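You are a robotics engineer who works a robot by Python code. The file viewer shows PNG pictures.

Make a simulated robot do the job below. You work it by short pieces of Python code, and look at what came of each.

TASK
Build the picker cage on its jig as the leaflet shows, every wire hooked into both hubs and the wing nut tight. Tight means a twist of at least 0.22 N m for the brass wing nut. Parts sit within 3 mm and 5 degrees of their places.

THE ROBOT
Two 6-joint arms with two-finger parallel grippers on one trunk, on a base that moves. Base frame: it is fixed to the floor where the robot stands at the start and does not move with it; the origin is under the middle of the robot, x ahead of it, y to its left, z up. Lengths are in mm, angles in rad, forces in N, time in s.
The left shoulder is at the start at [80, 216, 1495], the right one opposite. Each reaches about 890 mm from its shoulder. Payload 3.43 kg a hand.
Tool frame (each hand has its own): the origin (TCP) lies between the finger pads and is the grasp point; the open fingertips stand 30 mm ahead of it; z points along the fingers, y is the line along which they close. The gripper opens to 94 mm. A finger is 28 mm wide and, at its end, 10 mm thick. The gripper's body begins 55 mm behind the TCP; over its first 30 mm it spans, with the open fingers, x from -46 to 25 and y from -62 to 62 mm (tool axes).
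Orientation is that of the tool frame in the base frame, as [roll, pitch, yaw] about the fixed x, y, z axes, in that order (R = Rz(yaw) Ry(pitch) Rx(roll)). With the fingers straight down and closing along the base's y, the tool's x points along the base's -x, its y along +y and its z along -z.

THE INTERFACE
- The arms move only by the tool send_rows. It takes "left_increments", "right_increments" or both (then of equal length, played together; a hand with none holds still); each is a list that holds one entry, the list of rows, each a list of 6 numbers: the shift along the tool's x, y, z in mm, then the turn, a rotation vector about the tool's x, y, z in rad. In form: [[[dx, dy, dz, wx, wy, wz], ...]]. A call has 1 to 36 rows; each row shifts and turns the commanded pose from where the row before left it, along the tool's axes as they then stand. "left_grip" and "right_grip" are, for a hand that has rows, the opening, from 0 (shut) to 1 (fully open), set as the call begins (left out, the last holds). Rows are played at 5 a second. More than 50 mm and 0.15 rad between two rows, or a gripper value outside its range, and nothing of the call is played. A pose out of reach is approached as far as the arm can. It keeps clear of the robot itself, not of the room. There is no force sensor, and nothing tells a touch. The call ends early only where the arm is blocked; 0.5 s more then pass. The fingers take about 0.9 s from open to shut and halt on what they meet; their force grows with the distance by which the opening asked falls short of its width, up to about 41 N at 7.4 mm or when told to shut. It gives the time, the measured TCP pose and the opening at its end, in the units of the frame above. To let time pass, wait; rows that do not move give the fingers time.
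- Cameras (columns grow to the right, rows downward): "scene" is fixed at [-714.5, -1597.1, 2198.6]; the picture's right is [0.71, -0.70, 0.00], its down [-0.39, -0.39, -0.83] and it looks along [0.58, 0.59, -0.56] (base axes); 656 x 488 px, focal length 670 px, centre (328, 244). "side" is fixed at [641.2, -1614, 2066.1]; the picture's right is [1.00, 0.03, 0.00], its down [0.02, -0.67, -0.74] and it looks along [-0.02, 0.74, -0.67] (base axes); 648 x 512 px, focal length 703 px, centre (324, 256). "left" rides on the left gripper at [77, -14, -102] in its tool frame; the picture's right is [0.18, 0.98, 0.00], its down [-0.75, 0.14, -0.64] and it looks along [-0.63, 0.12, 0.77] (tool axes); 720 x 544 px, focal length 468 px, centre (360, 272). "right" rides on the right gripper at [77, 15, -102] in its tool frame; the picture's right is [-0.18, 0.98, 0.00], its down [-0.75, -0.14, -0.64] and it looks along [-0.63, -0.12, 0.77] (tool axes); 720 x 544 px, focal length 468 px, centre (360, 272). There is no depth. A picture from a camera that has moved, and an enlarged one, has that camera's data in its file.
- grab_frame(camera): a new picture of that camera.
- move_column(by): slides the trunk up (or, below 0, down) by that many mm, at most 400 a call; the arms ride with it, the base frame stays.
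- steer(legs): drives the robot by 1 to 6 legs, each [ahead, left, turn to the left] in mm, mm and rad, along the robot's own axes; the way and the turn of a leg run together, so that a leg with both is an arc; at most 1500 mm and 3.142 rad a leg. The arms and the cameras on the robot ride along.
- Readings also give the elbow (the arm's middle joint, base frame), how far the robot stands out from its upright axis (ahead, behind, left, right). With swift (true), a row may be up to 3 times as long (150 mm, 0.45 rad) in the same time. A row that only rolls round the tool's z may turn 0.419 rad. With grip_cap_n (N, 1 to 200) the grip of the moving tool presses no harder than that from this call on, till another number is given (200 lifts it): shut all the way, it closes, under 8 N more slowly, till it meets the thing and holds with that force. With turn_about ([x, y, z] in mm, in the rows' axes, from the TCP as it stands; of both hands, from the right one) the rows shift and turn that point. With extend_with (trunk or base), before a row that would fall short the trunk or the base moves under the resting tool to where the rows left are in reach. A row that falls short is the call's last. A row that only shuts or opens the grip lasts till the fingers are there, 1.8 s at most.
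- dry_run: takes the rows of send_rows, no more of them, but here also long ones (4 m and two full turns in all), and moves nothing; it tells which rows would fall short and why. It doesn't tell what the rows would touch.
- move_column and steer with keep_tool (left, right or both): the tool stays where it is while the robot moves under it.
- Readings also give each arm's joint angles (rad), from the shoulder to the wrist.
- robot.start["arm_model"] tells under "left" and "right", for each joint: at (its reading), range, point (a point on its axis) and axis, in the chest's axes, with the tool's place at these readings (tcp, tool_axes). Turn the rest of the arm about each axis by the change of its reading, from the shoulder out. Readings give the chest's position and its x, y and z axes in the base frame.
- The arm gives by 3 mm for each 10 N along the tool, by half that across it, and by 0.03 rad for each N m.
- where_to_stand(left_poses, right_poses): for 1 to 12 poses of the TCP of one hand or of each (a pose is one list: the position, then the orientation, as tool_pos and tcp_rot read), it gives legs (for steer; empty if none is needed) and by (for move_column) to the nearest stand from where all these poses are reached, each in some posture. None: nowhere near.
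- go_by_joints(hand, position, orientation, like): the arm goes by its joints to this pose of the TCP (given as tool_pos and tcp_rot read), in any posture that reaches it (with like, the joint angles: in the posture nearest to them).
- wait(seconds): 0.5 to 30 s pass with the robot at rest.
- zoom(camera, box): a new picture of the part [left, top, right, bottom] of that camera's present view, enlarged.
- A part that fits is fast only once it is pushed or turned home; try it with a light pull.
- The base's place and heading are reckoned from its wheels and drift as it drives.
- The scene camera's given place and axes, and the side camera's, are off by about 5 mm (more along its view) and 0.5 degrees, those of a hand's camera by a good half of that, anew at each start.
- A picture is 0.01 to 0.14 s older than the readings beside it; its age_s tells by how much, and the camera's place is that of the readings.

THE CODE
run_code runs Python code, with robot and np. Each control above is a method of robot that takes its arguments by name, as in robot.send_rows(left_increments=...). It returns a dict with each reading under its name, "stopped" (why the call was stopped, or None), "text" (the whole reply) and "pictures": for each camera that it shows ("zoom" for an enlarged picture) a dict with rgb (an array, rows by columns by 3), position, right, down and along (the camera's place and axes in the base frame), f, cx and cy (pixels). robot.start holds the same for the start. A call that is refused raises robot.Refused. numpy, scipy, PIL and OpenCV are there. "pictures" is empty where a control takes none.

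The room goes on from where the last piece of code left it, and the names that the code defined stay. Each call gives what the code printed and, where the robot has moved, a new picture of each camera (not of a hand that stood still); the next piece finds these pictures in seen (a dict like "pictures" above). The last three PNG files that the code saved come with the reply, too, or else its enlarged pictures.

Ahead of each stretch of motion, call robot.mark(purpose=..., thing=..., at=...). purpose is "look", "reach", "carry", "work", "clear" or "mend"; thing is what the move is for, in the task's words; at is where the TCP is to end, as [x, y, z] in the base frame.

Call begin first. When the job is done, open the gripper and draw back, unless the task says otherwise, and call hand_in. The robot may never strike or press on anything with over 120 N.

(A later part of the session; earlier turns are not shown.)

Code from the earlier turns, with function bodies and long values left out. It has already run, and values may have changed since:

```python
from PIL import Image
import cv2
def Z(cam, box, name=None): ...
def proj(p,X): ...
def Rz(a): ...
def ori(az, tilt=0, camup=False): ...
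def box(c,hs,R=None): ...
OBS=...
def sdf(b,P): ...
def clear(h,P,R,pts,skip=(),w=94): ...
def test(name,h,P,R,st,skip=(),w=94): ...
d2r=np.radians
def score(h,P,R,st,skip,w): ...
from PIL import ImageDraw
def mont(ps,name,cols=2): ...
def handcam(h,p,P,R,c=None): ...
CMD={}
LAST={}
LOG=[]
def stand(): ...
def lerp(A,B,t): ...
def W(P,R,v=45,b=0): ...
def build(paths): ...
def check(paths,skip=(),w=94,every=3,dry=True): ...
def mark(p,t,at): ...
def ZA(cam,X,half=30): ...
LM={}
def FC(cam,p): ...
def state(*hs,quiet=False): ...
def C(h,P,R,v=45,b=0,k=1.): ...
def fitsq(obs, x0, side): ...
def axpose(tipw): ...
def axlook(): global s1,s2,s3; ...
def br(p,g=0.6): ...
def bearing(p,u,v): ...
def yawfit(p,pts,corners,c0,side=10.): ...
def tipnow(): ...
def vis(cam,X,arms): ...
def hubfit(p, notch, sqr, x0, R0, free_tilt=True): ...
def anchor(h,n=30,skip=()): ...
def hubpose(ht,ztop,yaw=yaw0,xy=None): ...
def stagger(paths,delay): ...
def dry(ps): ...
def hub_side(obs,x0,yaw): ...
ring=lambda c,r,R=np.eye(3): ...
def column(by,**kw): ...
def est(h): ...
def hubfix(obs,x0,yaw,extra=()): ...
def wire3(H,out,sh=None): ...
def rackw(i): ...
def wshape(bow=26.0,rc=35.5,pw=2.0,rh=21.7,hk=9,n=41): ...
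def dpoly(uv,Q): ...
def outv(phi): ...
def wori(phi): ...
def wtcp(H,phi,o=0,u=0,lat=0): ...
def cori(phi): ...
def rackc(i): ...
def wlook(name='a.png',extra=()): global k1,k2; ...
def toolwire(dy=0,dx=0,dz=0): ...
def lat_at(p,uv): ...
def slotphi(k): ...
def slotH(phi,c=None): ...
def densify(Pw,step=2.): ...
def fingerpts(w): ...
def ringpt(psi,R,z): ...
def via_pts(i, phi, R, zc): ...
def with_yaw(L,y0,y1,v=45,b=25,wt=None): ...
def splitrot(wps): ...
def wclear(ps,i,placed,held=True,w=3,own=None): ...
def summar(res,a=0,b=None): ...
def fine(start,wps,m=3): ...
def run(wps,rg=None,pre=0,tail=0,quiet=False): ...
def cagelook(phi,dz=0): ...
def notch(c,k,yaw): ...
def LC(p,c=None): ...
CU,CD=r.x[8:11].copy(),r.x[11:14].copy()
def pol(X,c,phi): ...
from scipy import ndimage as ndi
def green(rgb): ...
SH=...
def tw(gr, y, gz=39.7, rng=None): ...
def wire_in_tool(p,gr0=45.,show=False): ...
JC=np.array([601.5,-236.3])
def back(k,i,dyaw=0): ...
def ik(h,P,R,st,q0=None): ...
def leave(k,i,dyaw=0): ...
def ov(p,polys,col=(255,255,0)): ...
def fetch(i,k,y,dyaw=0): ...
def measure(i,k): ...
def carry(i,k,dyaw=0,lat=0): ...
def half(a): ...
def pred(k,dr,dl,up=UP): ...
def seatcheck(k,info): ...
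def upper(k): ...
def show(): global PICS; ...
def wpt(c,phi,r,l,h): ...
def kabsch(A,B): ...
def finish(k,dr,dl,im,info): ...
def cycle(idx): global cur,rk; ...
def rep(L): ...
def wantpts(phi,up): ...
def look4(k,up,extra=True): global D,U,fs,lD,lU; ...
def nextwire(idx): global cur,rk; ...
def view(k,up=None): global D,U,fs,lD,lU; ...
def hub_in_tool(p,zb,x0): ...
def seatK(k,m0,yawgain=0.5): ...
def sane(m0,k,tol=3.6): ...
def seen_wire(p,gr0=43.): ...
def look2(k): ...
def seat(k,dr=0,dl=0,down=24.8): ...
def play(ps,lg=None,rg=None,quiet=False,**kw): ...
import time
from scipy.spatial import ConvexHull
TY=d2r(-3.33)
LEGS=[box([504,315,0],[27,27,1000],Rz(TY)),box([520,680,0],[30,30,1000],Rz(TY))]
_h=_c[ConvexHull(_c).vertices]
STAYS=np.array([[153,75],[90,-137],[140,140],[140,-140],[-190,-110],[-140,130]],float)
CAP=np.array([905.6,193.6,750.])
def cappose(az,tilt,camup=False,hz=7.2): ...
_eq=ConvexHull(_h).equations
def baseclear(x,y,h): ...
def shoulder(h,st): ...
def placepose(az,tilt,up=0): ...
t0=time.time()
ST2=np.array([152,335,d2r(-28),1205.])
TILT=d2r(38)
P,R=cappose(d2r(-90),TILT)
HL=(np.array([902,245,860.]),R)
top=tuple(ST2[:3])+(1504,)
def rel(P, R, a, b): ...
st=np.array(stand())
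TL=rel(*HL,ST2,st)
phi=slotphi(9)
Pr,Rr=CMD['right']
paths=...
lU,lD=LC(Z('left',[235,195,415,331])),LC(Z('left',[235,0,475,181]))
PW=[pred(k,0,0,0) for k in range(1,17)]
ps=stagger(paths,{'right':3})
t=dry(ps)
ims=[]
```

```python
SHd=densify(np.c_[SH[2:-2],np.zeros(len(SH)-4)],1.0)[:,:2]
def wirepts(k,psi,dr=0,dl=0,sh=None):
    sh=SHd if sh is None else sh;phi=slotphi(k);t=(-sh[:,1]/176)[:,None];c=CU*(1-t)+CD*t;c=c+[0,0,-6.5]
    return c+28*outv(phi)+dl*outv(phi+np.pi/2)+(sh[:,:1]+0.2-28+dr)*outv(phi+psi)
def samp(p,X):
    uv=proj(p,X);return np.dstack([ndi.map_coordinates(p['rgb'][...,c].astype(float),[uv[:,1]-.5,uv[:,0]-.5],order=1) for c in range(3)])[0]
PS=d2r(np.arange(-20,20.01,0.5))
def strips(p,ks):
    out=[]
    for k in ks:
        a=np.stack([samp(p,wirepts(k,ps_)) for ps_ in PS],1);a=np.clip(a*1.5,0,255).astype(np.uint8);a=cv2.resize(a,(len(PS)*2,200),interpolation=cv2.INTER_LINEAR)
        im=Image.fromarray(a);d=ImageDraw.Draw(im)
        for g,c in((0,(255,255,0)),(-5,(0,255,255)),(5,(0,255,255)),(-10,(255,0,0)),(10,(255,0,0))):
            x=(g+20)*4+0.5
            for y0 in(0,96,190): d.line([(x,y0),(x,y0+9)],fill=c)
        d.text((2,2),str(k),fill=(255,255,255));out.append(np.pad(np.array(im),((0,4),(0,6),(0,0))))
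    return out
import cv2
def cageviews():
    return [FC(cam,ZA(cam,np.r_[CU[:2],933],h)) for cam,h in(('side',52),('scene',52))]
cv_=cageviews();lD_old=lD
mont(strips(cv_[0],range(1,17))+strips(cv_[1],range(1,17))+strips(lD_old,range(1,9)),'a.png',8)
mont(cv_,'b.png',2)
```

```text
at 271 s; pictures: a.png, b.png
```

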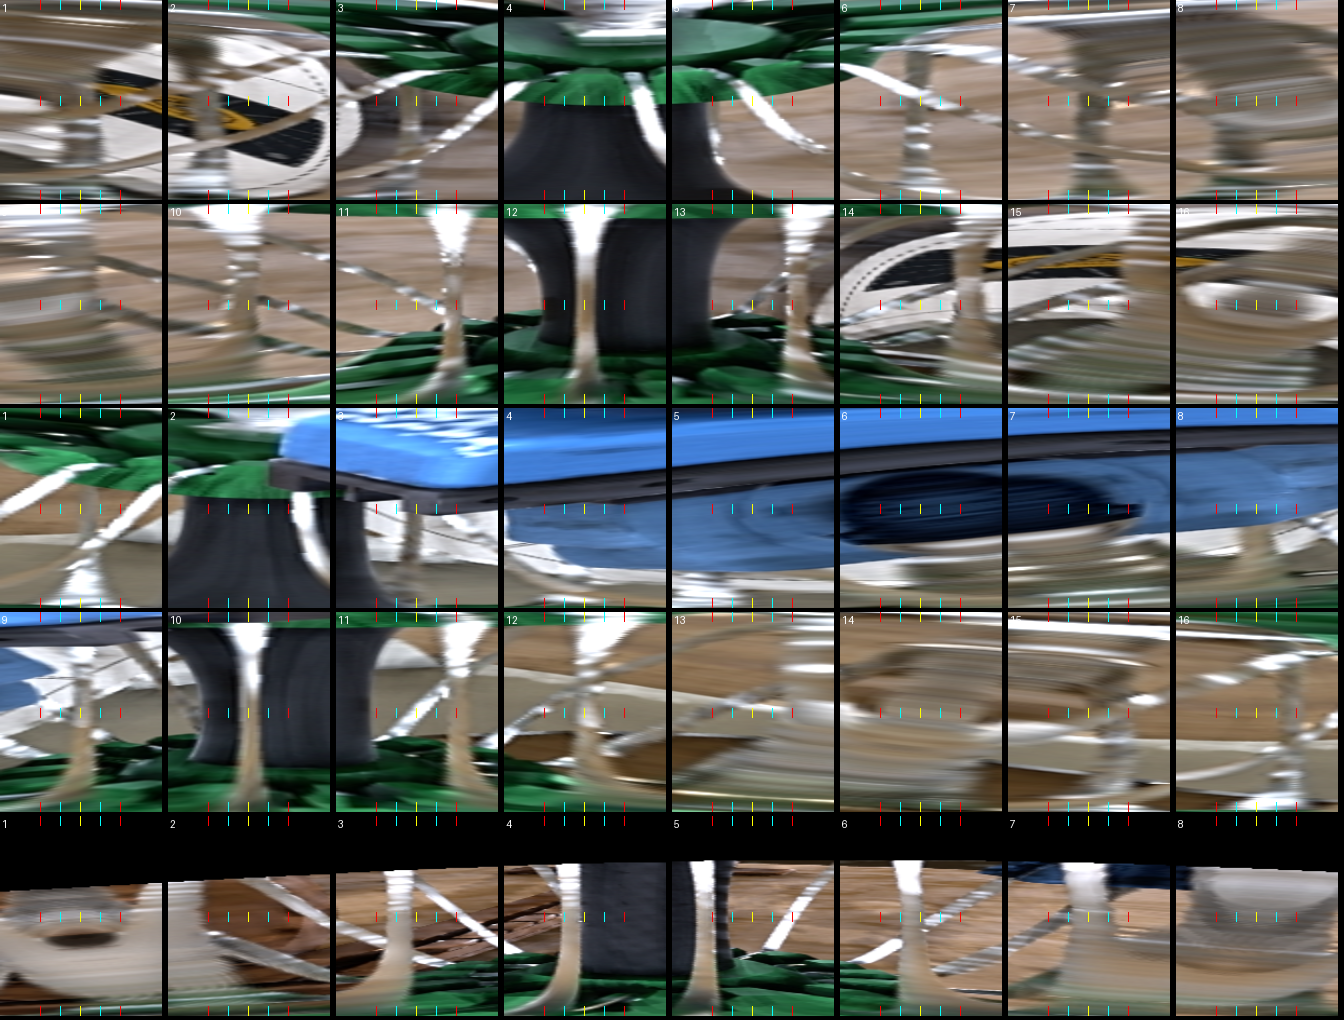

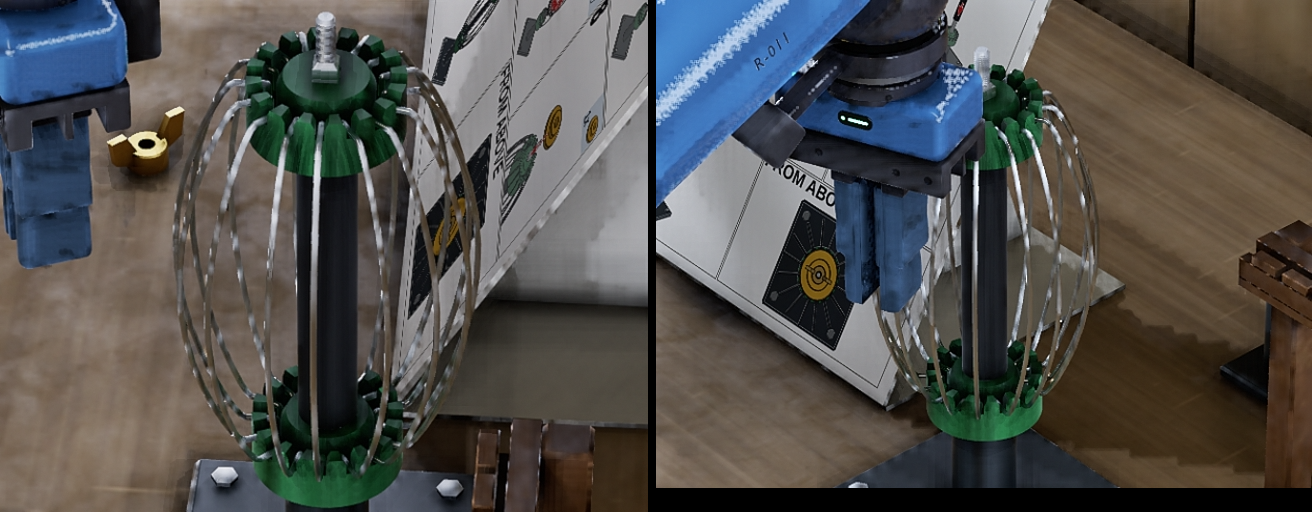

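```python
WO=44;JO=np.array([0.,0.,0.])
pre=[l for l in LOG if l[0]=='right']
print('before',np.round(np.mean([l[2][0]-l[1][0] for l in pre[-26:-5]],0),2),'after',[np.round(l[2][0]-l[1][0],1) for l in pre[-4:]])
state('right');print('est-cmd',est('right')[0]-CMD['right'][0])
def FP(al,re,s,z=978.5,lag=0):
    F=np.r_[JC,z]+JO+re*outv(al);y=al+lag
    return F+14*outv(y)-s*(WO/2+5)*outv(y+np.pi/2),cori(y)
SW={11:9.7,13:11,14:12,15:10,16:9,2:-10,5:-10}
def azim(k,sw=None):
    sw=SW.get(k,0) if sw is None else sw;return slotphi(k)+np.arctan2(32.5*np.sin(d2r(sw)),28+32.5*np.cos(d2r(sw)))
def gapmid(k):
    s=np.sign(SW[k]);n=k+int(s);a=azim(k);b=azim((n-1)%16+1)+(2*np.pi if n>16 else 0)
    return a+s*min(abs(b-a)/2,d2r(9.2))
def pushw(k,lag=0,extra=0):
    s=np.sign(SW[k]);a0=gapmid(k);a1=slotphi(k)+s*d2r(6.5-extra)
    return [W(*FP(a0,56,s,lag=lag),7,2),W(*FP(a1,56,s,lag=lag),3.2),W(*FP(a1+s*d2r(2.5),68,s,lag=lag),8,4)]
def entry(k,lag=0): return FP(gapmid(k),68,np.sign(SW[k]),lag=lag)
for k in SW:
    for nm,pz in(('in',FP(gapmid(k),56,np.sign(SW[k]))),('end',FP(slotphi(k)+np.sign(SW[k])*d2r(6.5),56,np.sign(SW[k])))):
        test('%d %s %.1f'%(k,nm,np.degrees(gapmid(k))),'right',*pz,stand(),('cage',),WO)
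```

```text
before [-0.22 -0.    1.81] after [array([ -25.7, -175. ,   -8.1]), array([ 0.4,  1. , -0.9]), array([2.1, 1.5, 1.7]), array([2.9, 0.4, 1.6])]
right true [ 492.19 -275.69 1001.88] true-cmd [ 1.26 -0.2   1.65] [ 0.001 -0.002  0.002]
est-cmd [1.556 0.014 1.604]
11 in 258.2 [ 0.01 -0.28  0.    2.08 -0.   -1.8  -1.37] err 0.0 mg 0.21 elbow [ 243. -296. 1146.] [('axle', 18), ('rack', 84), ('jig', 100)]
11 end 258.2 [-0.02 -0.3   0.    2.1  -0.   -1.8  -1.22] err 0.0 mg 0.21 elbow [ 235. -298. 1148.] [('axle', 17), ('rack', 93), ('jig', 99)]
13 in 304.4 [ 0.04 -0.12  0.    1.94 -0.   -1.82 -2.21] err 0.0 mg 0.19 elbow [ 302. -297. 1140.] [('axle', 17), ('rack', 63), ('jig', 98)]
13 end 304.4 [ 0.04 -0.15  0.    1.97 -0.   -1.82 -2.07] err 0.0 mg 0.19 elbow [ 291. -296. 1141.] [('axle', 17), ('rack', 62), ('jig', 99)]
14 in 327.4 [-0.   -0.04  0.    1.86 -0.   -1.82 -2.57] err 0.0 mg 0.19 elbow [ 329. -297. 1141.] [('axle', 17), ('rack', 42), ('jig', 98)]
14 end 327.4 [ 0.02 -0.07  0.    1.89 -0.   -1.82 -2.43] err 0.0 mg 0.19 elbow [ 319. -297. 1141.] [('axle', 17), ('rack', 49), ('jig', 98)]
15 in 348.9 [-0.06  0.01  0.    1.8  -0.   -1.81 -2.89] err 0.0 mg 0.11 elbow [ 348. -295. 1143.] [('axle', 19), ('rack', 55), ('jig', 100)]
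15 end 348.9 [-0.04 -0.01  0.    1.82 -0.   -1.81 -2.77] err 0.0 mg 0.19 elbow [ 341. -296. 1142.] [('axle', 18), ('rack', 46), ('jig', 99)]
16 in 370.5 [-0.13  0.05  0.    1.76 -0.   -1.81  3.09] err 0.0 mg -0.08 elbow [ 360. -290. 1144.] [('axle', 19), ('rack', 81), ('leaf', 98)]
16 end 370.5 [-0.11  0.04  0.    1.77 -0.   -1.81 -3.1 ] err 0.0 mg -0.09 elbow [ 357. -292. 1144.] [('axle', 19), ('rack', 73), ('jig', 100)]
2 in 27.9 [-0.33  0.02  0.    1.79 -0.   -1.81  2.98] err 0.0 mg 0.02 elbow [ 350. -282. 1143.] [('axle', 18), ('leaf', 64), ('jig', 99)]
2 end 27.9 [-0.35  0.01  0.    1.8  -0.   -1.81  2.88] err 0.0 mg 0.12 elbow [ 345. -283. 1143.] [('axle', 18), ('leaf', 69), ('jig', 98)]
5 in 95.4 [-0.46 -0.17  0.    1.99 -0.   -1.82  1.93] err 0.0 mg 0.19 elbow [ 283. -309. 1141.] [('axle', 19), ('jig', 100), ('leaf', 120)]
5 end 95.4 [-0.46 -0.2   0.    2.02 -0.   -1.81  1.8 ] err 0.0 mg 0.19 elbow [ 274. -313. 1142.] [('axle', 19), ('jig', 100), ('leaf', 129)]
at 271 s; pictures: none, as the robot has not moved
```

```python
WO=70;JO=np.array([-1.0,-0.7,0.4])
E=entry(11);a0=gapmid(11)
wps=[W(*FP(d2r(236),76,1,z=985),30,20),W(*E,22)]
check({'right':wps},skip=('cage',),w=WO,every=2)
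def fingers_clear(wps,w=WO):
    ps,n=build({'right':wps});Wp=np.vstack([wirepts(k,d2r(SW.get(k,0))) for k in range(1,17)]);out=[]
    prev=CMD['right']
    for B in ps['right']:
        d=[]
        for t in(0.25,0.5,0.75,1):
            P,R=lerp(prev,B,t)[:2];L=(Wp-(P-JO+[-0.6,-0.2,1.8]))@R
            bs=[box([0,s*(w/2+5),17],[14,5,13]) for s in(-1,1)]+[box([0,s*(w/2+8),-25],[14,9.5,30]) for s in(-1,1)]+[box([-10,0,-70],[36,62,15])]
            d.append(min(sdf(b,L).min() for b in bs)-1.5)
        out.append(round(float(min(d)),1));prev=B
    return out
print(fingers_clear(wps))
```

```text
rows 10
  right 0 [ 492. -276.  999.] [-0.11 -0.47  0.    2.28 -0.   -1.81 -0.26] [('axle', 63), ('jig', 134)]
  right 2 [ 501. -281.  995.] [-0.09 -0.45  0.    2.25 -0.   -1.8  -0.49] [('axle', 56), ('jig', 124)]
  right 4 [ 512. -287.  988.] [-0.05 -0.42  0.    2.21 -0.   -1.79 -0.8 ] [('axle', 44), ('jig', 114)]
  right 6 [ 528. -297.  983.] [-0.   -0.37  0.    2.17 -0.   -1.79 -1.13] [('axle', 35), ('rack', 103)]
  right 8 [ 542. -307.  979.] [ 0.04 -0.33  0.    2.13 -0.   -1.79 -1.38] [('axle', 32), ('rack', 83)]
  right 9 [ 545. -309.  979.] [ 0.05 -0.32  0.    2.12 -0.   -1.79 -1.41] [('axle', 32), ('rack', 80)]
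right worst (32, 'axle', 8) margin 0.20 err 0.0 dq 0.17
every row is in reach
[46.6, 41.8, 34.8, 28.0, 22.5, 17.5, 10.2, 7.5, 7.0, 7.3]
at 271 s; pictures: scene, side
```

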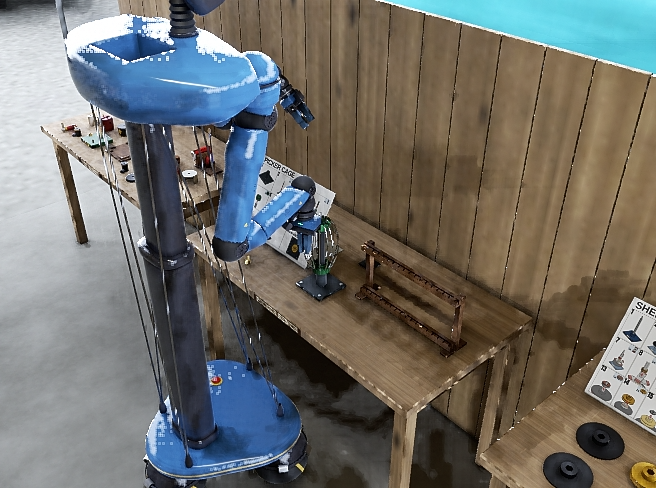

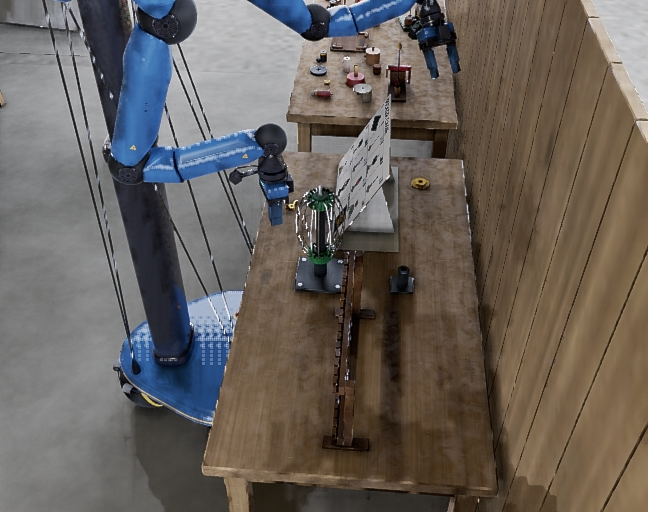

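```python
mark('mend','wires',E[0]);run(wps,rg=WO,quiet=True);state('right');e=est('right');print(np.round(e[0]-CMD['right'][0],2),LAST['right_grip_width'])
def fingerpoly(P,R,s,w=WO):
    y0,y1=-s*w/2,-s*(w/2+10);return [[P+R@np.array(v) for v in([-14,y0,30],[14,y0,30],[14,y1,30],[-14,y1,30],[-14,y0,30],[-14,y0,5],[-14,y1,5],[-14,y1,30])]]
def pushview(k):
    s=np.sign(SW0[k]);e=est('right');X=np.r_[CU[:2],950]+58*outv(slotphi(k))
    ims=[ov(FC(c,ZA(c,X,22)),fingerpoly(*e,s)) for c in('side','scene')]
    p=robot.grab_frame(camera='right')['pictures']['right'];q=handcam('right',p,*e)
    ims.append(ov(q,fingerpoly(*e,s)+[wirepts((j-1)%16+1,d2r(SW.get((j-1)%16+1,0))) for j in(k-1,k,k+1)]+[ring(CD+[0,0,-26],32)]))
    return ims
SW0=dict(SW);ims=pushview(11);mont(ims[:2],'a.png',2);mont(ims[2:],'b.png',1)
```

```text
right true [ 545.7  -308.21  978.85] true-cmd [ 1.18  0.84 -0.05] [-0.001 -0.002  0.001]
[1.22 1.42 0.67] 69.8
at 273 s; pictures: scene, right, side, a.png, b.png
```

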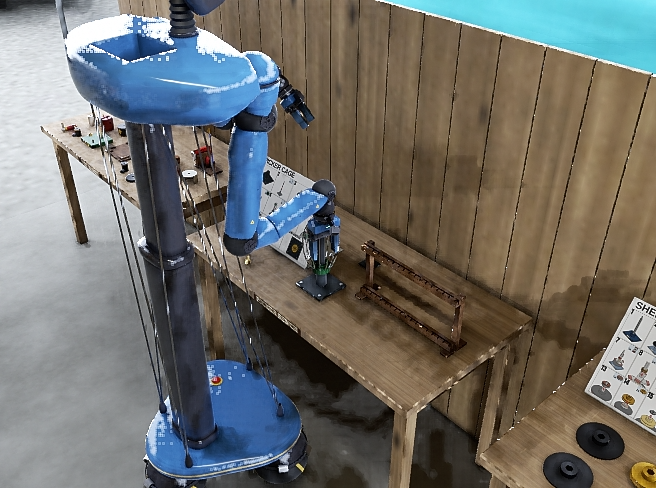

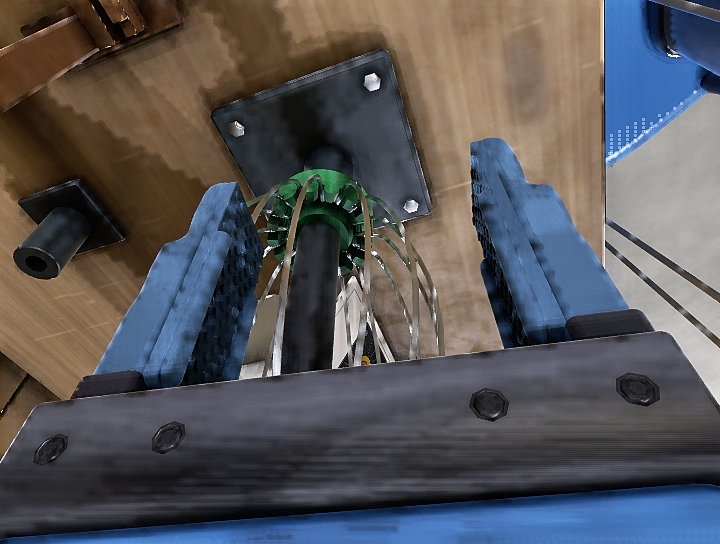

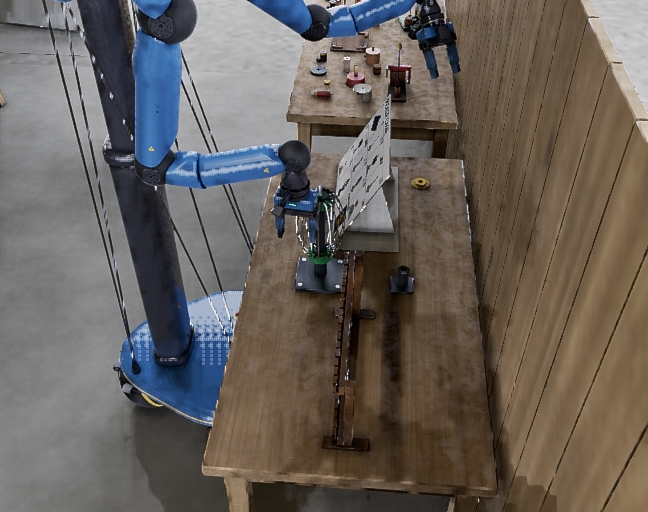

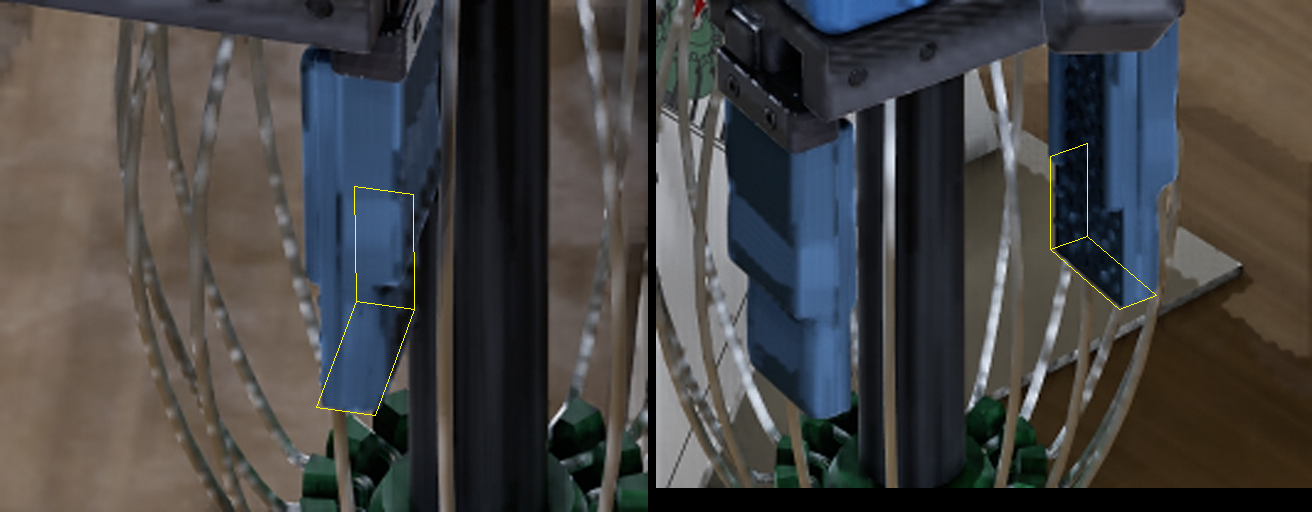

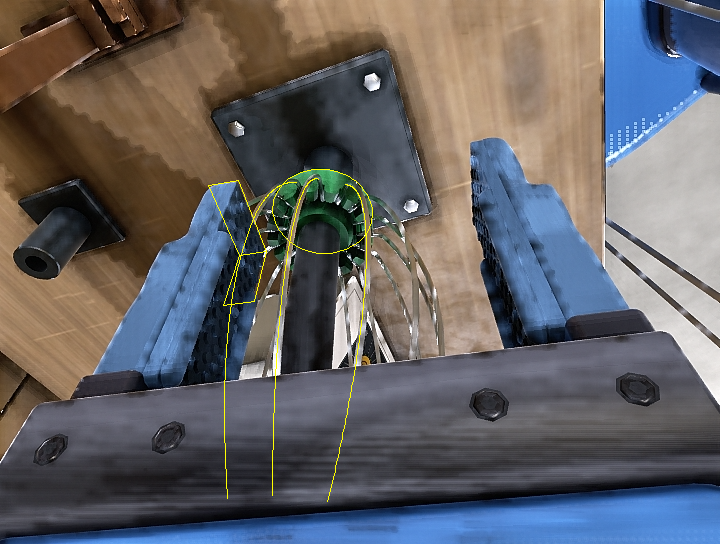

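```python
JO=np.array([-1.6,-1.2,0.4])
wps=pushw(11);print(fingers_clear(wps))
SW[11]=0
wps+=[W(*FP(d2r(280),71,1),22,10),W(*entry(13),20)]
print(fingers_clear(wps));run(wps,quiet=True);state('right');e=est('right');print(np.round(e[0]-CMD['right'][0],2))
cv_=cageviews();ims=pushview(13);mont(ims[:2],'b.png',2)
mont(strips(cv_[0],[9,10,11,12])+strips(cv_[1],[9,10,11,12]),'a.png',8);mont(ims[2:],'c.png',1)
```

```text
[2.4, -0.6, -0.9, -2.6, -4.9, -3.9, 1.8]
[2.4, -0.6, -0.6, -0.2, -0.9, 0.5, 3.9, 6.0, 5.1, 5.6, 10.0, 6.4, 5.7, 5.9, 7.3]
right true [ 613.22 -328.58  978.38] true-cmd [-0.01 -0.82 -0.52] [0.001 0.002 0.003]
[ 0.77  1.01 -0.09]
at 277 s; pictures: scene, right, side, b.png, a.png, c.png
```

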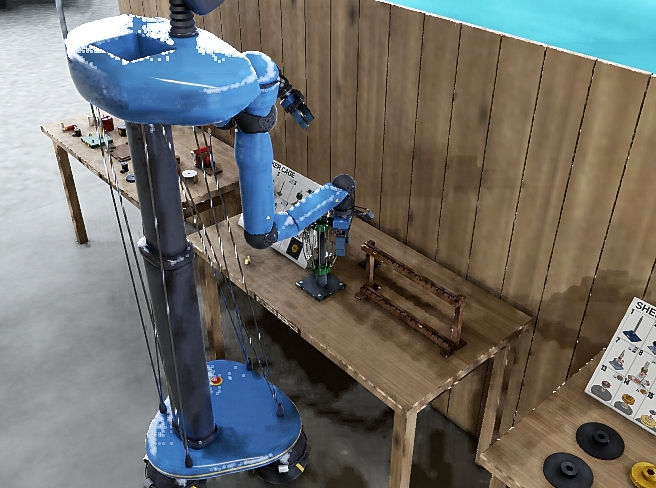

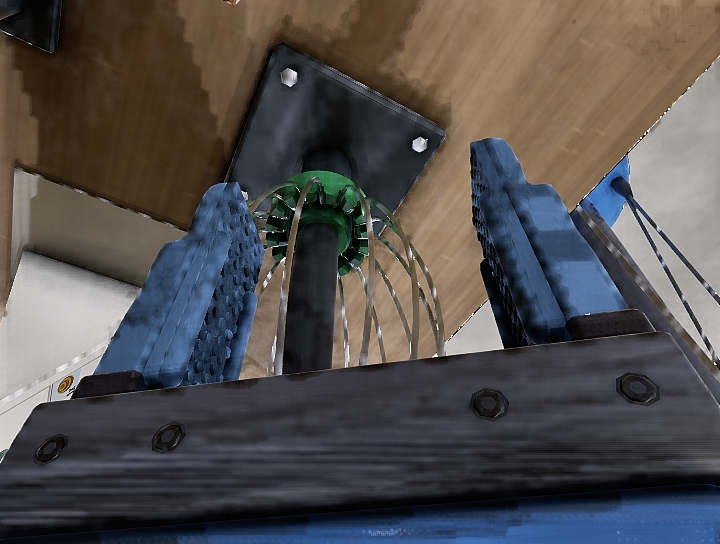

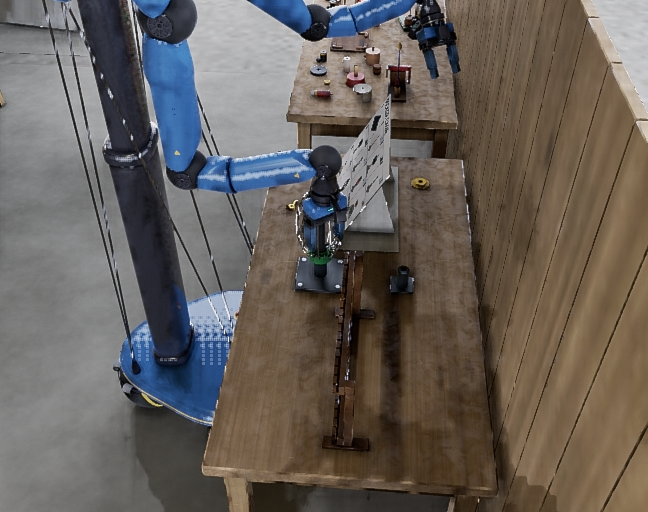

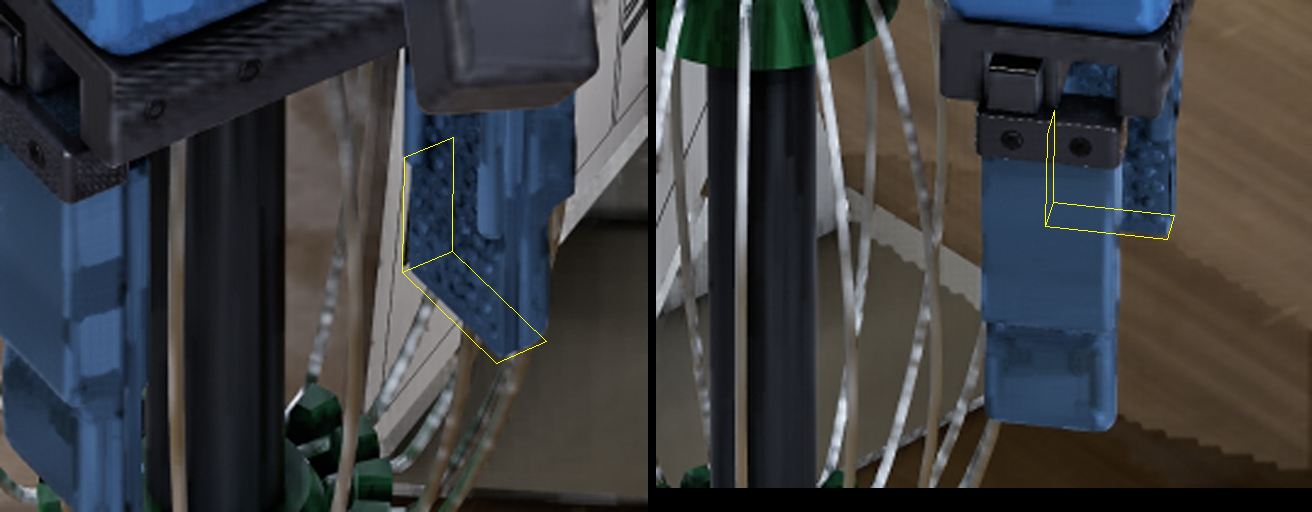

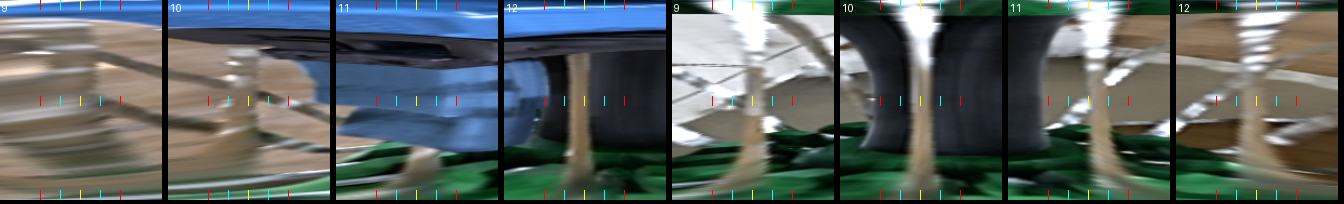

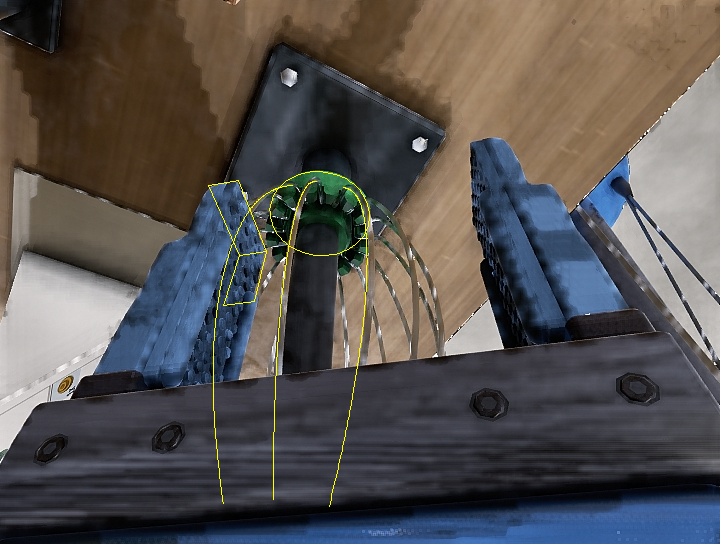

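```python
def pushw(k,lags=(0,0,0),extra=0.3,re=56.5):
    s=np.sign(SW[k]);a0=gapmid(k);a1=slotphi(k)+s*d2r(6.5-extra)
    return [W(*FP(a0,re,s,lag=d2r(lags[0])),7,1.5),W(*FP(a1,re,s,lag=d2r(lags[1])),3.2),W(*FP(a1+s*d2r(2.5),68,s,lag=d2r(lags[2])),8,3)]
def seg(w):
    ps,n=build({'right':w});CMD['right']=ps['right'][-1];return ps['right']
start=CMD['right'];keepSW=dict(SW);rows=[]
for k,lg in((13,(0,0,0)),(14,(0,0,0)),(15,(0,0,0)),(16,(-15,-8,-10))):
    w=pushw(k,lg)
    pre_=([W(*entry(k,d2r(lg[0])),16,3)] if k>13 else [])
    a=last+pre_+w[:2] if k>13 else w[:2]
    c0=fingers_clear(a);rows+=seg(a);SW[k]=0;last=[w[2]];print(k,c0)
# way back round the front to wire 2
tail=last+[W(*FP(d2r(a),80,1,z=984,lag=d2r(l)),45,25) for a,l in((345,-5),(320,0),(295,0),(270,0))]
print('tail',fingers_clear(tail));CMD['right']=start;SWafter=dict(SW);SW=keepSW
print(len(rows),dry({'right':rows[:36]}))
q=np.array(LAST['right_joint angles'])
for P,R in rows[::3]:
    q,e,mg,pts=ik('right',P,R,stand(),q);print(np.round(P),round(q[6],2),clear('right',P,R,pts,('cage',),WO)[:2])
```

```text
13 [3.5, 1.1, -0.3, -2.0, -4.3, -4.8]
14 [0.2, 4.1, 8.8, 4.3, 3.9, 4.6, 6.0, 2.5, 0.6, -0.4, -2.7, -4.8, -4.8]
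15 [0.3, 4.2, 9.0, 4.0, 4.0, 5.0, 4.3, 0.7, -0.1, -1.5, -3.8, -4.8]
16 [0.2, 3.8, 6.9, 4.2, 3.9, 2.6, -0.5, -2.8, -5.0]
tail [0.2, 3.6, 7.3, 12.7, 16.2, 16.6, 17.6, 16.5, 16.7, 17.5, 16.6, 16.9, 18.0, 18.3]
40 every row is in reach
[ 609. -322.  979.] -2.25 [('axle', 24), ('rack', 57)]
[ 600. -318.  979.] -2.16 [('axle', 20), ('rack', 61)]
[ 599. -324.  979.] -2.13 [('axle', 26), ('rack', 55)]
[ 623. -323.  979.] -2.37 [('axle', 28), ('rack', 57)]
[ 645. -314.  979.] -2.62 [('axle', 29), ('rack', 30)]
[ 633. -311.  979.] -2.55 [('axle', 21), ('rack', 43)]
[ 626. -314.  979.] -2.46 [('axle', 20), ('rack', 53)]
[ 645. -314.  979.] -2.61 [('rack', 30), ('axle', 30)]
[ 671. -294.  979.] -2.91 [('rack', 25), ('axle', 31)]
[ 659. -293.  979.] -2.9 [('axle', 20), ('rack', 26)]
[ 653. -299.  979.] -2.81 [('axle', 21), ('rack', 24)]
[ 670. -288.  979.] -2.9 [('axle', 27), ('rack', 31)]
[ 670. -268.  979.] -2.98 [('axle', 20), ('rack', 52)]
[ 667. -276.  979.] -2.99 [('axle', 18), ('rack', 44)]
at 277 s; pictures: scene, side
```

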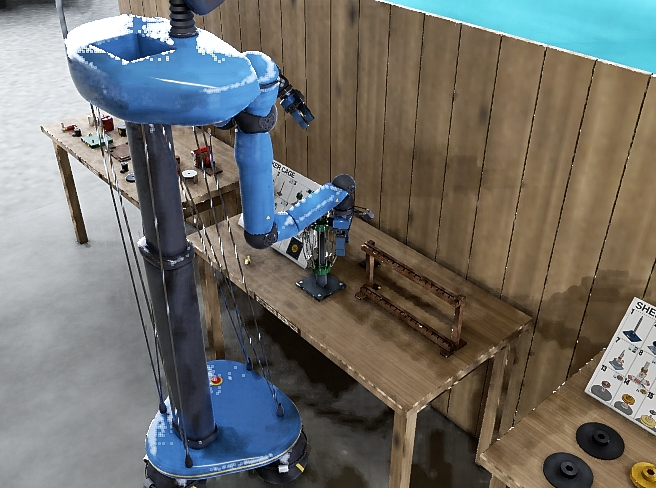

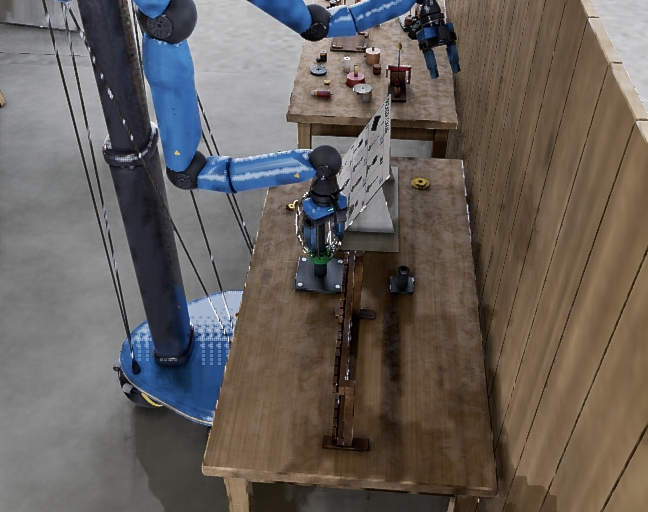

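```python
start=CMD['right'];rows=[]
for k,lg in((13,(0,0,0)),(14,(0,0,0)),(15,(0,0,0)),(16,(-18,-11,-13))):
    w=pushw(k,lg)
    pre_=([W(*entry(k,d2r(lg[0])),16,3)] if k>13 else [])
    a=last+pre_+w[:2] if k>13 else w[:2]
    c0=fingers_clear(a);rows+=seg(a);SW[k]=0;last=[w[2]]
print(c0)
tail=last+[W(*FP(d2r(a),80,1,z=990,lag=d2r(l)),45,25) for a,l in((345,-5),(320,0),(295,0),(270,0),(245,0),(225,0))]
print(fingers_clear(tail));rows_tail=seg(tail);CMD['right']=start
q=np.array(LAST['right_joint angles']);worst=[]
for P,R in rows+rows_tail:
    q,e,mg,pts=ik('right',P,R,stand(),q);worst.append((round(mg,2),dict(clear('right',P,R,pts,('cage','axle'),WO)).get('rack',999),round(q[0],2),round(q[1],2)))
print(min(w[0] for w in worst),min(w[1] for w in worst),worst[-8:]);assert min(w[0] for w in worst)>0.03 and min(w[1] for w in worst)>15
mark('mend','wires',rows[-1][0]);play({'right':rows+rows_tail},quiet=True);state('right')
cv_=cageviews();ks=[11,12,13,14,15,16,1,2]
mont(strips(cv_[0],ks)+strips(cv_[1],ks),'a.png',8);mont(cv_,'b.png',2)
```

```text
[0.3, 4.3, 5.1, 4.0, 2.9, -0.2, -2.8, -5.0]
[0.0, 3.5, 8.2, 15.3, 17.3, 17.9, 17.6, 17.3, 18.7, 17.7, 17.5, 18.6, 17.8, 17.7, 18.1, 18.1, 18.5, 19.0, 19.2]
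0.06 15 [(0.16, 58, np.float64(0.13), np.float64(-0.26)), (0.17, 70, np.float64(0.11), np.float64(-0.3)), (0.18, 84, np.float64(0.08), np.float64(-0.33)), (0.19, 100, np.float64(0.05), np.float64(-0.37)), (0.2, 112, np.float64(-0.0), np.float64(-0.4)), (0.21, 122, np.float64(-0.06), np.float64(-0.42)), (0.21, 129, np.float64(-0.09), np.float64(-0.43)), (0.21, 132, np.float64(-0.11), np.float64(-0.43))]
Traceback (most recent call last):
  File "code147", line 13, in <module>
    print(min(w[0] for w in worst),min(w[1] for w in worst),worst[-8:]);assert min(w[0] for w in worst)>0.03 and min(w[1] for w in worst)>15
                                                                               ^^^^^^^^^^^^^^^^^^^^^^^^^^^^^^^^^^^^^^^^^^^^^^^^^^^^^^^^^^^^^
AssertionError
at 277 s; pictures: none, as the robot has not moved
```

```python
start=CMD['right'];CMD['right']=rows[-1]
tail=last+[W(*FP(d2r(a),73,1,z=z,lag=d2r(l)),45,25) for a,l,z in((348,-5,1006),(320,0,1010),(295,0,1010),(270,0,1010),(245,0,1008),(225,0,1005))]
print(fingers_clear(tail));rows_tail=seg(tail);CMD['right']=start
q=np.array(LAST['right_joint angles']);worst=[]
for P,R in rows+rows_tail:
    q,e,mg,pts=ik('right',P,R,stand(),q);worst.append((round(mg,2),dict(clear('right',P,R,pts,('cage','axle'),WO)).get('rack',999)))
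print(min(w[0] for w in worst),min(w[1] for w in worst));assert min(w[0] for w in worst)>0.03 and min(w[1] for w in worst)>20
mark('mend','wires',rows[-1][0]);play({'right':rows+rows_tail},quiet=True);state('right')
cv_=cageviews();ks=[11,12,13,14,15,16,1,2]
mont(strips(cv_[0],ks)+strips(cv_[1],ks),'a.png',8);mont(cv_,'b.png',2)
```

```text
[0.0, 3.4, 7.7, 13.8, 13.8, 14.8, 15.2, 14.9, 16.1, 15.3, 15.1, 16.1, 15.3, 15.1, 15.2, 15.0, 15.2, 15.3, 15.4]
0.06 20
Traceback (most recent call last):
  File "code148", line 7, in <module>
    print(min(w[0] for w in worst),min(w[1] for w in worst));assert min(w[0] for w in worst)>0.03 and min(w[1] for w in worst)>20
                                                                    ^^^^^^^^^^^^^^^^^^^^^^^^^^^^^^^^^^^^^^^^^^^^^^^^^^^^^^^^^^^^^
AssertionError
at 277 s; pictures: none, as the robot has not moved
```

```python
mark('mend','wires',rows[-1][0]);play({'right':rows+rows_tail},quiet=True);state('right')
cv_=cageviews();ks=[11,12,13,14,15,16,1,2]
mont(strips(cv_[0],ks)+strips(cv_[1],ks),'a.png',8);mont(cv_,'b.png',2)
```

```text
right true [ 509.46 -270.5  1005.67] true-cmd [-0.64  0.23  0.27] [-0.003 -0.    -0.002]
at 289 s; pictures: scene, right, side, a.png, b.png
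```

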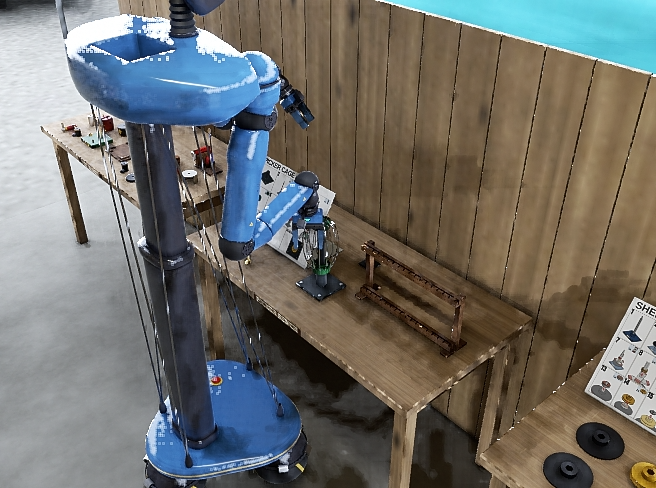

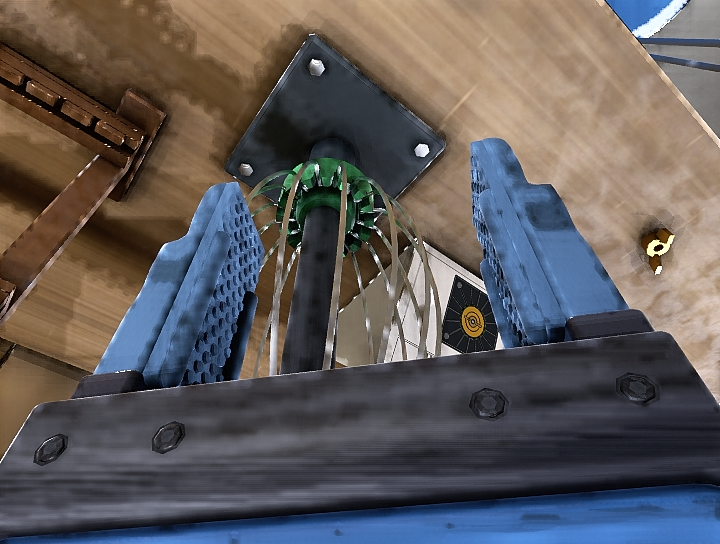

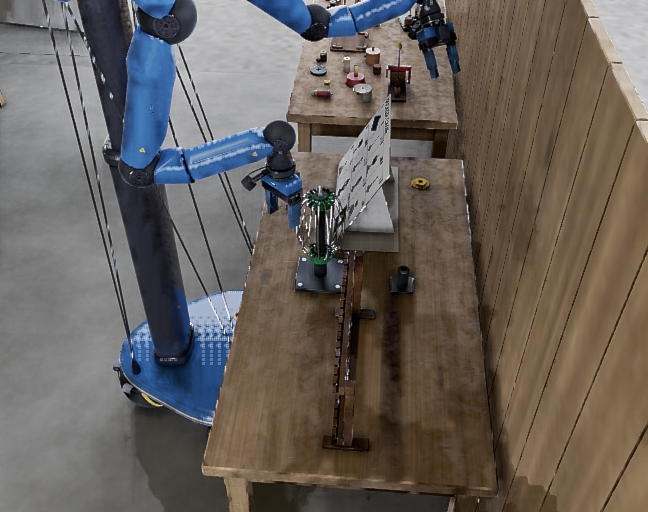

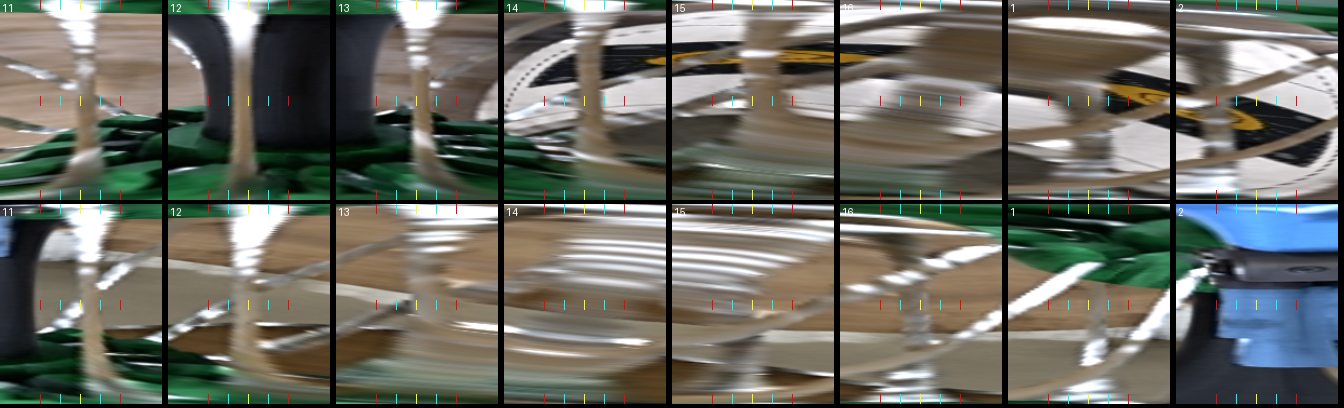

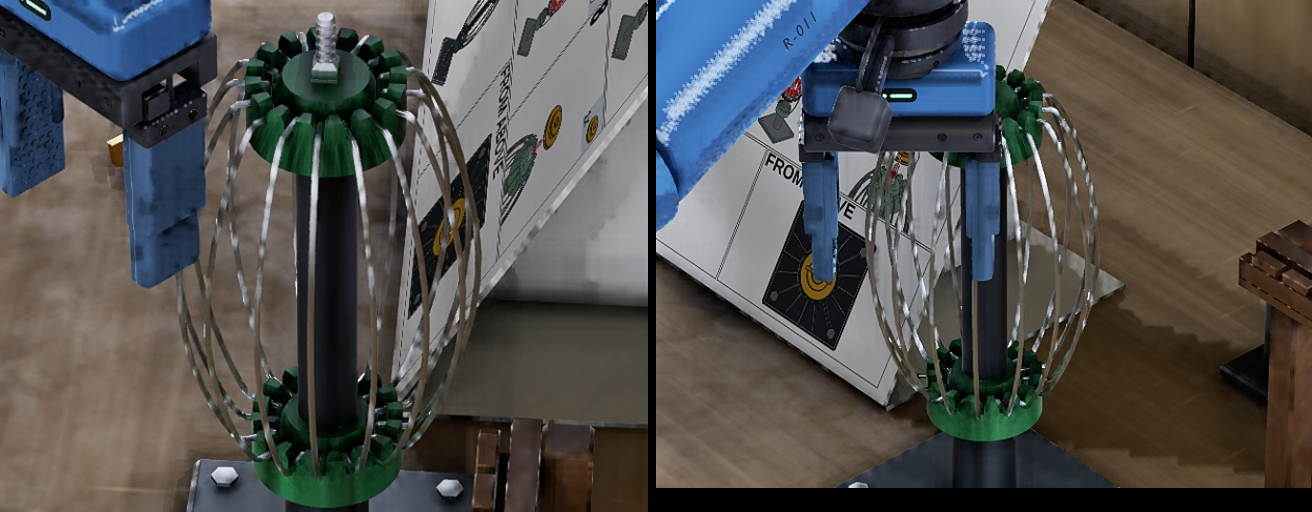

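```python
SW.update({11:1.5,12:-1.7,13:1,14:1.5,15:0,16:-.8,1:1,4:-1.7,3:-1.4,6:-.9})
def pushw(k,lags=(0,0,0),extra=0.4,re=56.8,z=980.5,sh=0.6):
    s=np.sign(SW[k]);a0=gapmid(k)-s*d2r(sh);a1=slotphi(k)+s*d2r(6.5-extra)
    return [W(*FP(a0,68,s,z,lag=d2r(lags[0])),16,3),W(*FP(a0,re,s,z,lag=d2r(lags[0])),7,1.2),W(*FP(a1,re,s,z,lag=d2r(lags[1])),3.2),W(*FP(a1+s*d2r(2.2),68,s,z,lag=d2r(lags[2])),8,3)]
start=CMD['right'];keepSW=dict(SW)
def TP_(az,yaw,r,z): return np.r_[JC,z]+JO+r*outv(d2r(az)),cori(d2r(yaw))
way=[W(*TP_(182,195,92,1003),45,25),W(*TP_(162,162,91,998),45,25),W(*TP_(142,129,92,990),45,20)]
w5=pushw(5);a=way+w5[:3];print(fingers_clear(a));r5=seg(a);SW[5]=0
w2=pushw(2,(10,4,4));a=[w5[3],W(*FP(d2r(80),71,-1,982),30,12),W(*FP(d2r(52),71,-1,982,d2r(3)),30,12)]+w2[:3];print(fingers_clear(a));r2=seg(a);SW[2]=0
home=[w2[3]]+[W(*FP(d2r(a),74,-1,z),45,25) for a,z in((55,998),(80,1002),(105,1002),(130,1002))]+[W(*TP_(176,165,112,1000),45)]
print(fingers_clear(home));rh=seg(home);CMD['right']=start;SW=keepSW
q=np.array(LAST['right_joint angles']);worst=[]
for P,R in r5+r2+rh:
    q,e,mg,pts=ik('right',P,R,stand(),q);worst.append((round(mg,2),clear('right',P,R,pts,('cage','axle'),WO)[0],round(q[0],2),round(q[1],2)))
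print(len(r5),len(r2),len(rh),min(w[0] for w in worst),min((w[1] for w in worst),key=lambda t:t[1]),[(float(w[2]),float(w[3])) for w in worst[:12]],worst[-1]);print(dry({'right':r5}))
print('right after',rel(*rh[-1],np.array(stand()),ST2)[0])
```

```text
[15.6, 15.6, 16.0, 17.7, 20.0, 19.7, 20.0, 21.9, 25.7, 22.0, 20.1, 19.9, 20.4, 14.9, 10.7, 8.1, 7.5, 5.5, 2.3, 0.6, -1.6, -3.9, -4.4]
[0.1, 4.1, 7.7, 6.5, 7.2, 8.6, 7.0, 7.2, 9.1, 5.9, 5.6, 2.0, -0.3, -3.0, -4.4]
[0.1, 3.7, 6.8, 9.3, 13.5, 13.4, 14.1, 14.5, 14.0, 15.0, 14.5, 14.2, 14.9, 15.4, 18.7, 24.3, 28.5, 33.0, 36.4]
23 15 19 0.11 ('leaf', 71) [(-0.14, -0.41), (-0.17, -0.41), (-0.2, -0.41), (-0.24, -0.4), (-0.28, -0.4), (-0.31, -0.39), (-0.35, -0.38), (-0.38, -0.37), (-0.4, -0.35), (-0.43, -0.34), (-0.45, -0.32), (-0.47, -0.3)] (0.19, ('jig', 133), np.float64(-0.36), np.float64(-0.45))
every row is in reach
right after [312.965  81.798 700.9  ]
at 289 s; pictures: scene, side
```

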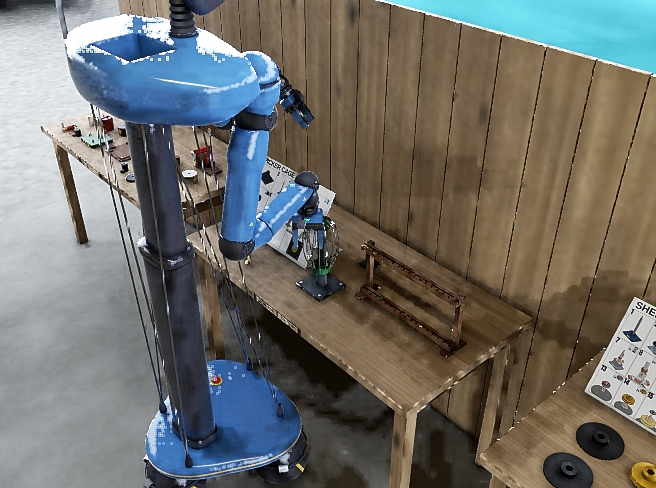

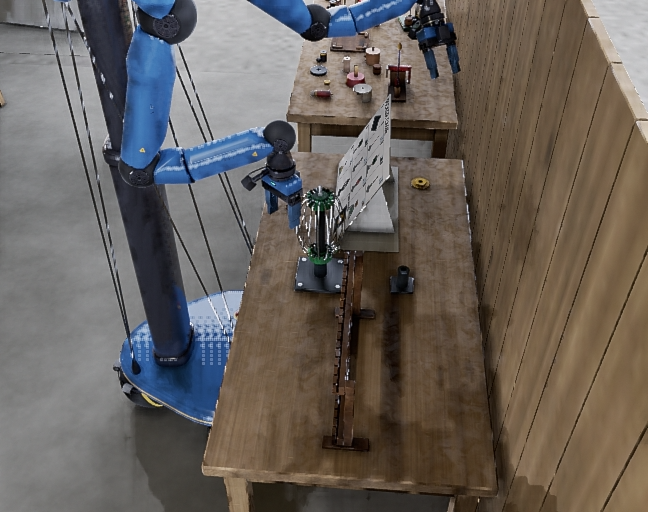

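```python
mark('mend','wires',w5[0][0]);run(way+[W(w5[0][0],w5[0][1],25)],quiet=True);state('right');e=est('right');print(np.round(e[0]-CMD['right'][0],2))
p=Z('right',[270,100,510,281]);q=handcam('right',p,*e)
Image.fromarray(ov(q,[wirepts(j,d2r(SW.get(j,0))) for j in(5,6,7)]+[ring(CD+[0,0,-26],31.8)])).save('a.png')
ims=pushview(5);mont(ims[:2],'b.png',2)
```

```text
right true [ 554.04 -159.93  980.09] true-cmd [ 1.82 -0.22 -0.81] [ 0.003 -0.004  0.001]
[1.29 0.71 0.41]
at 293 s; pictures: scene, right, side, a.png, b.png
```

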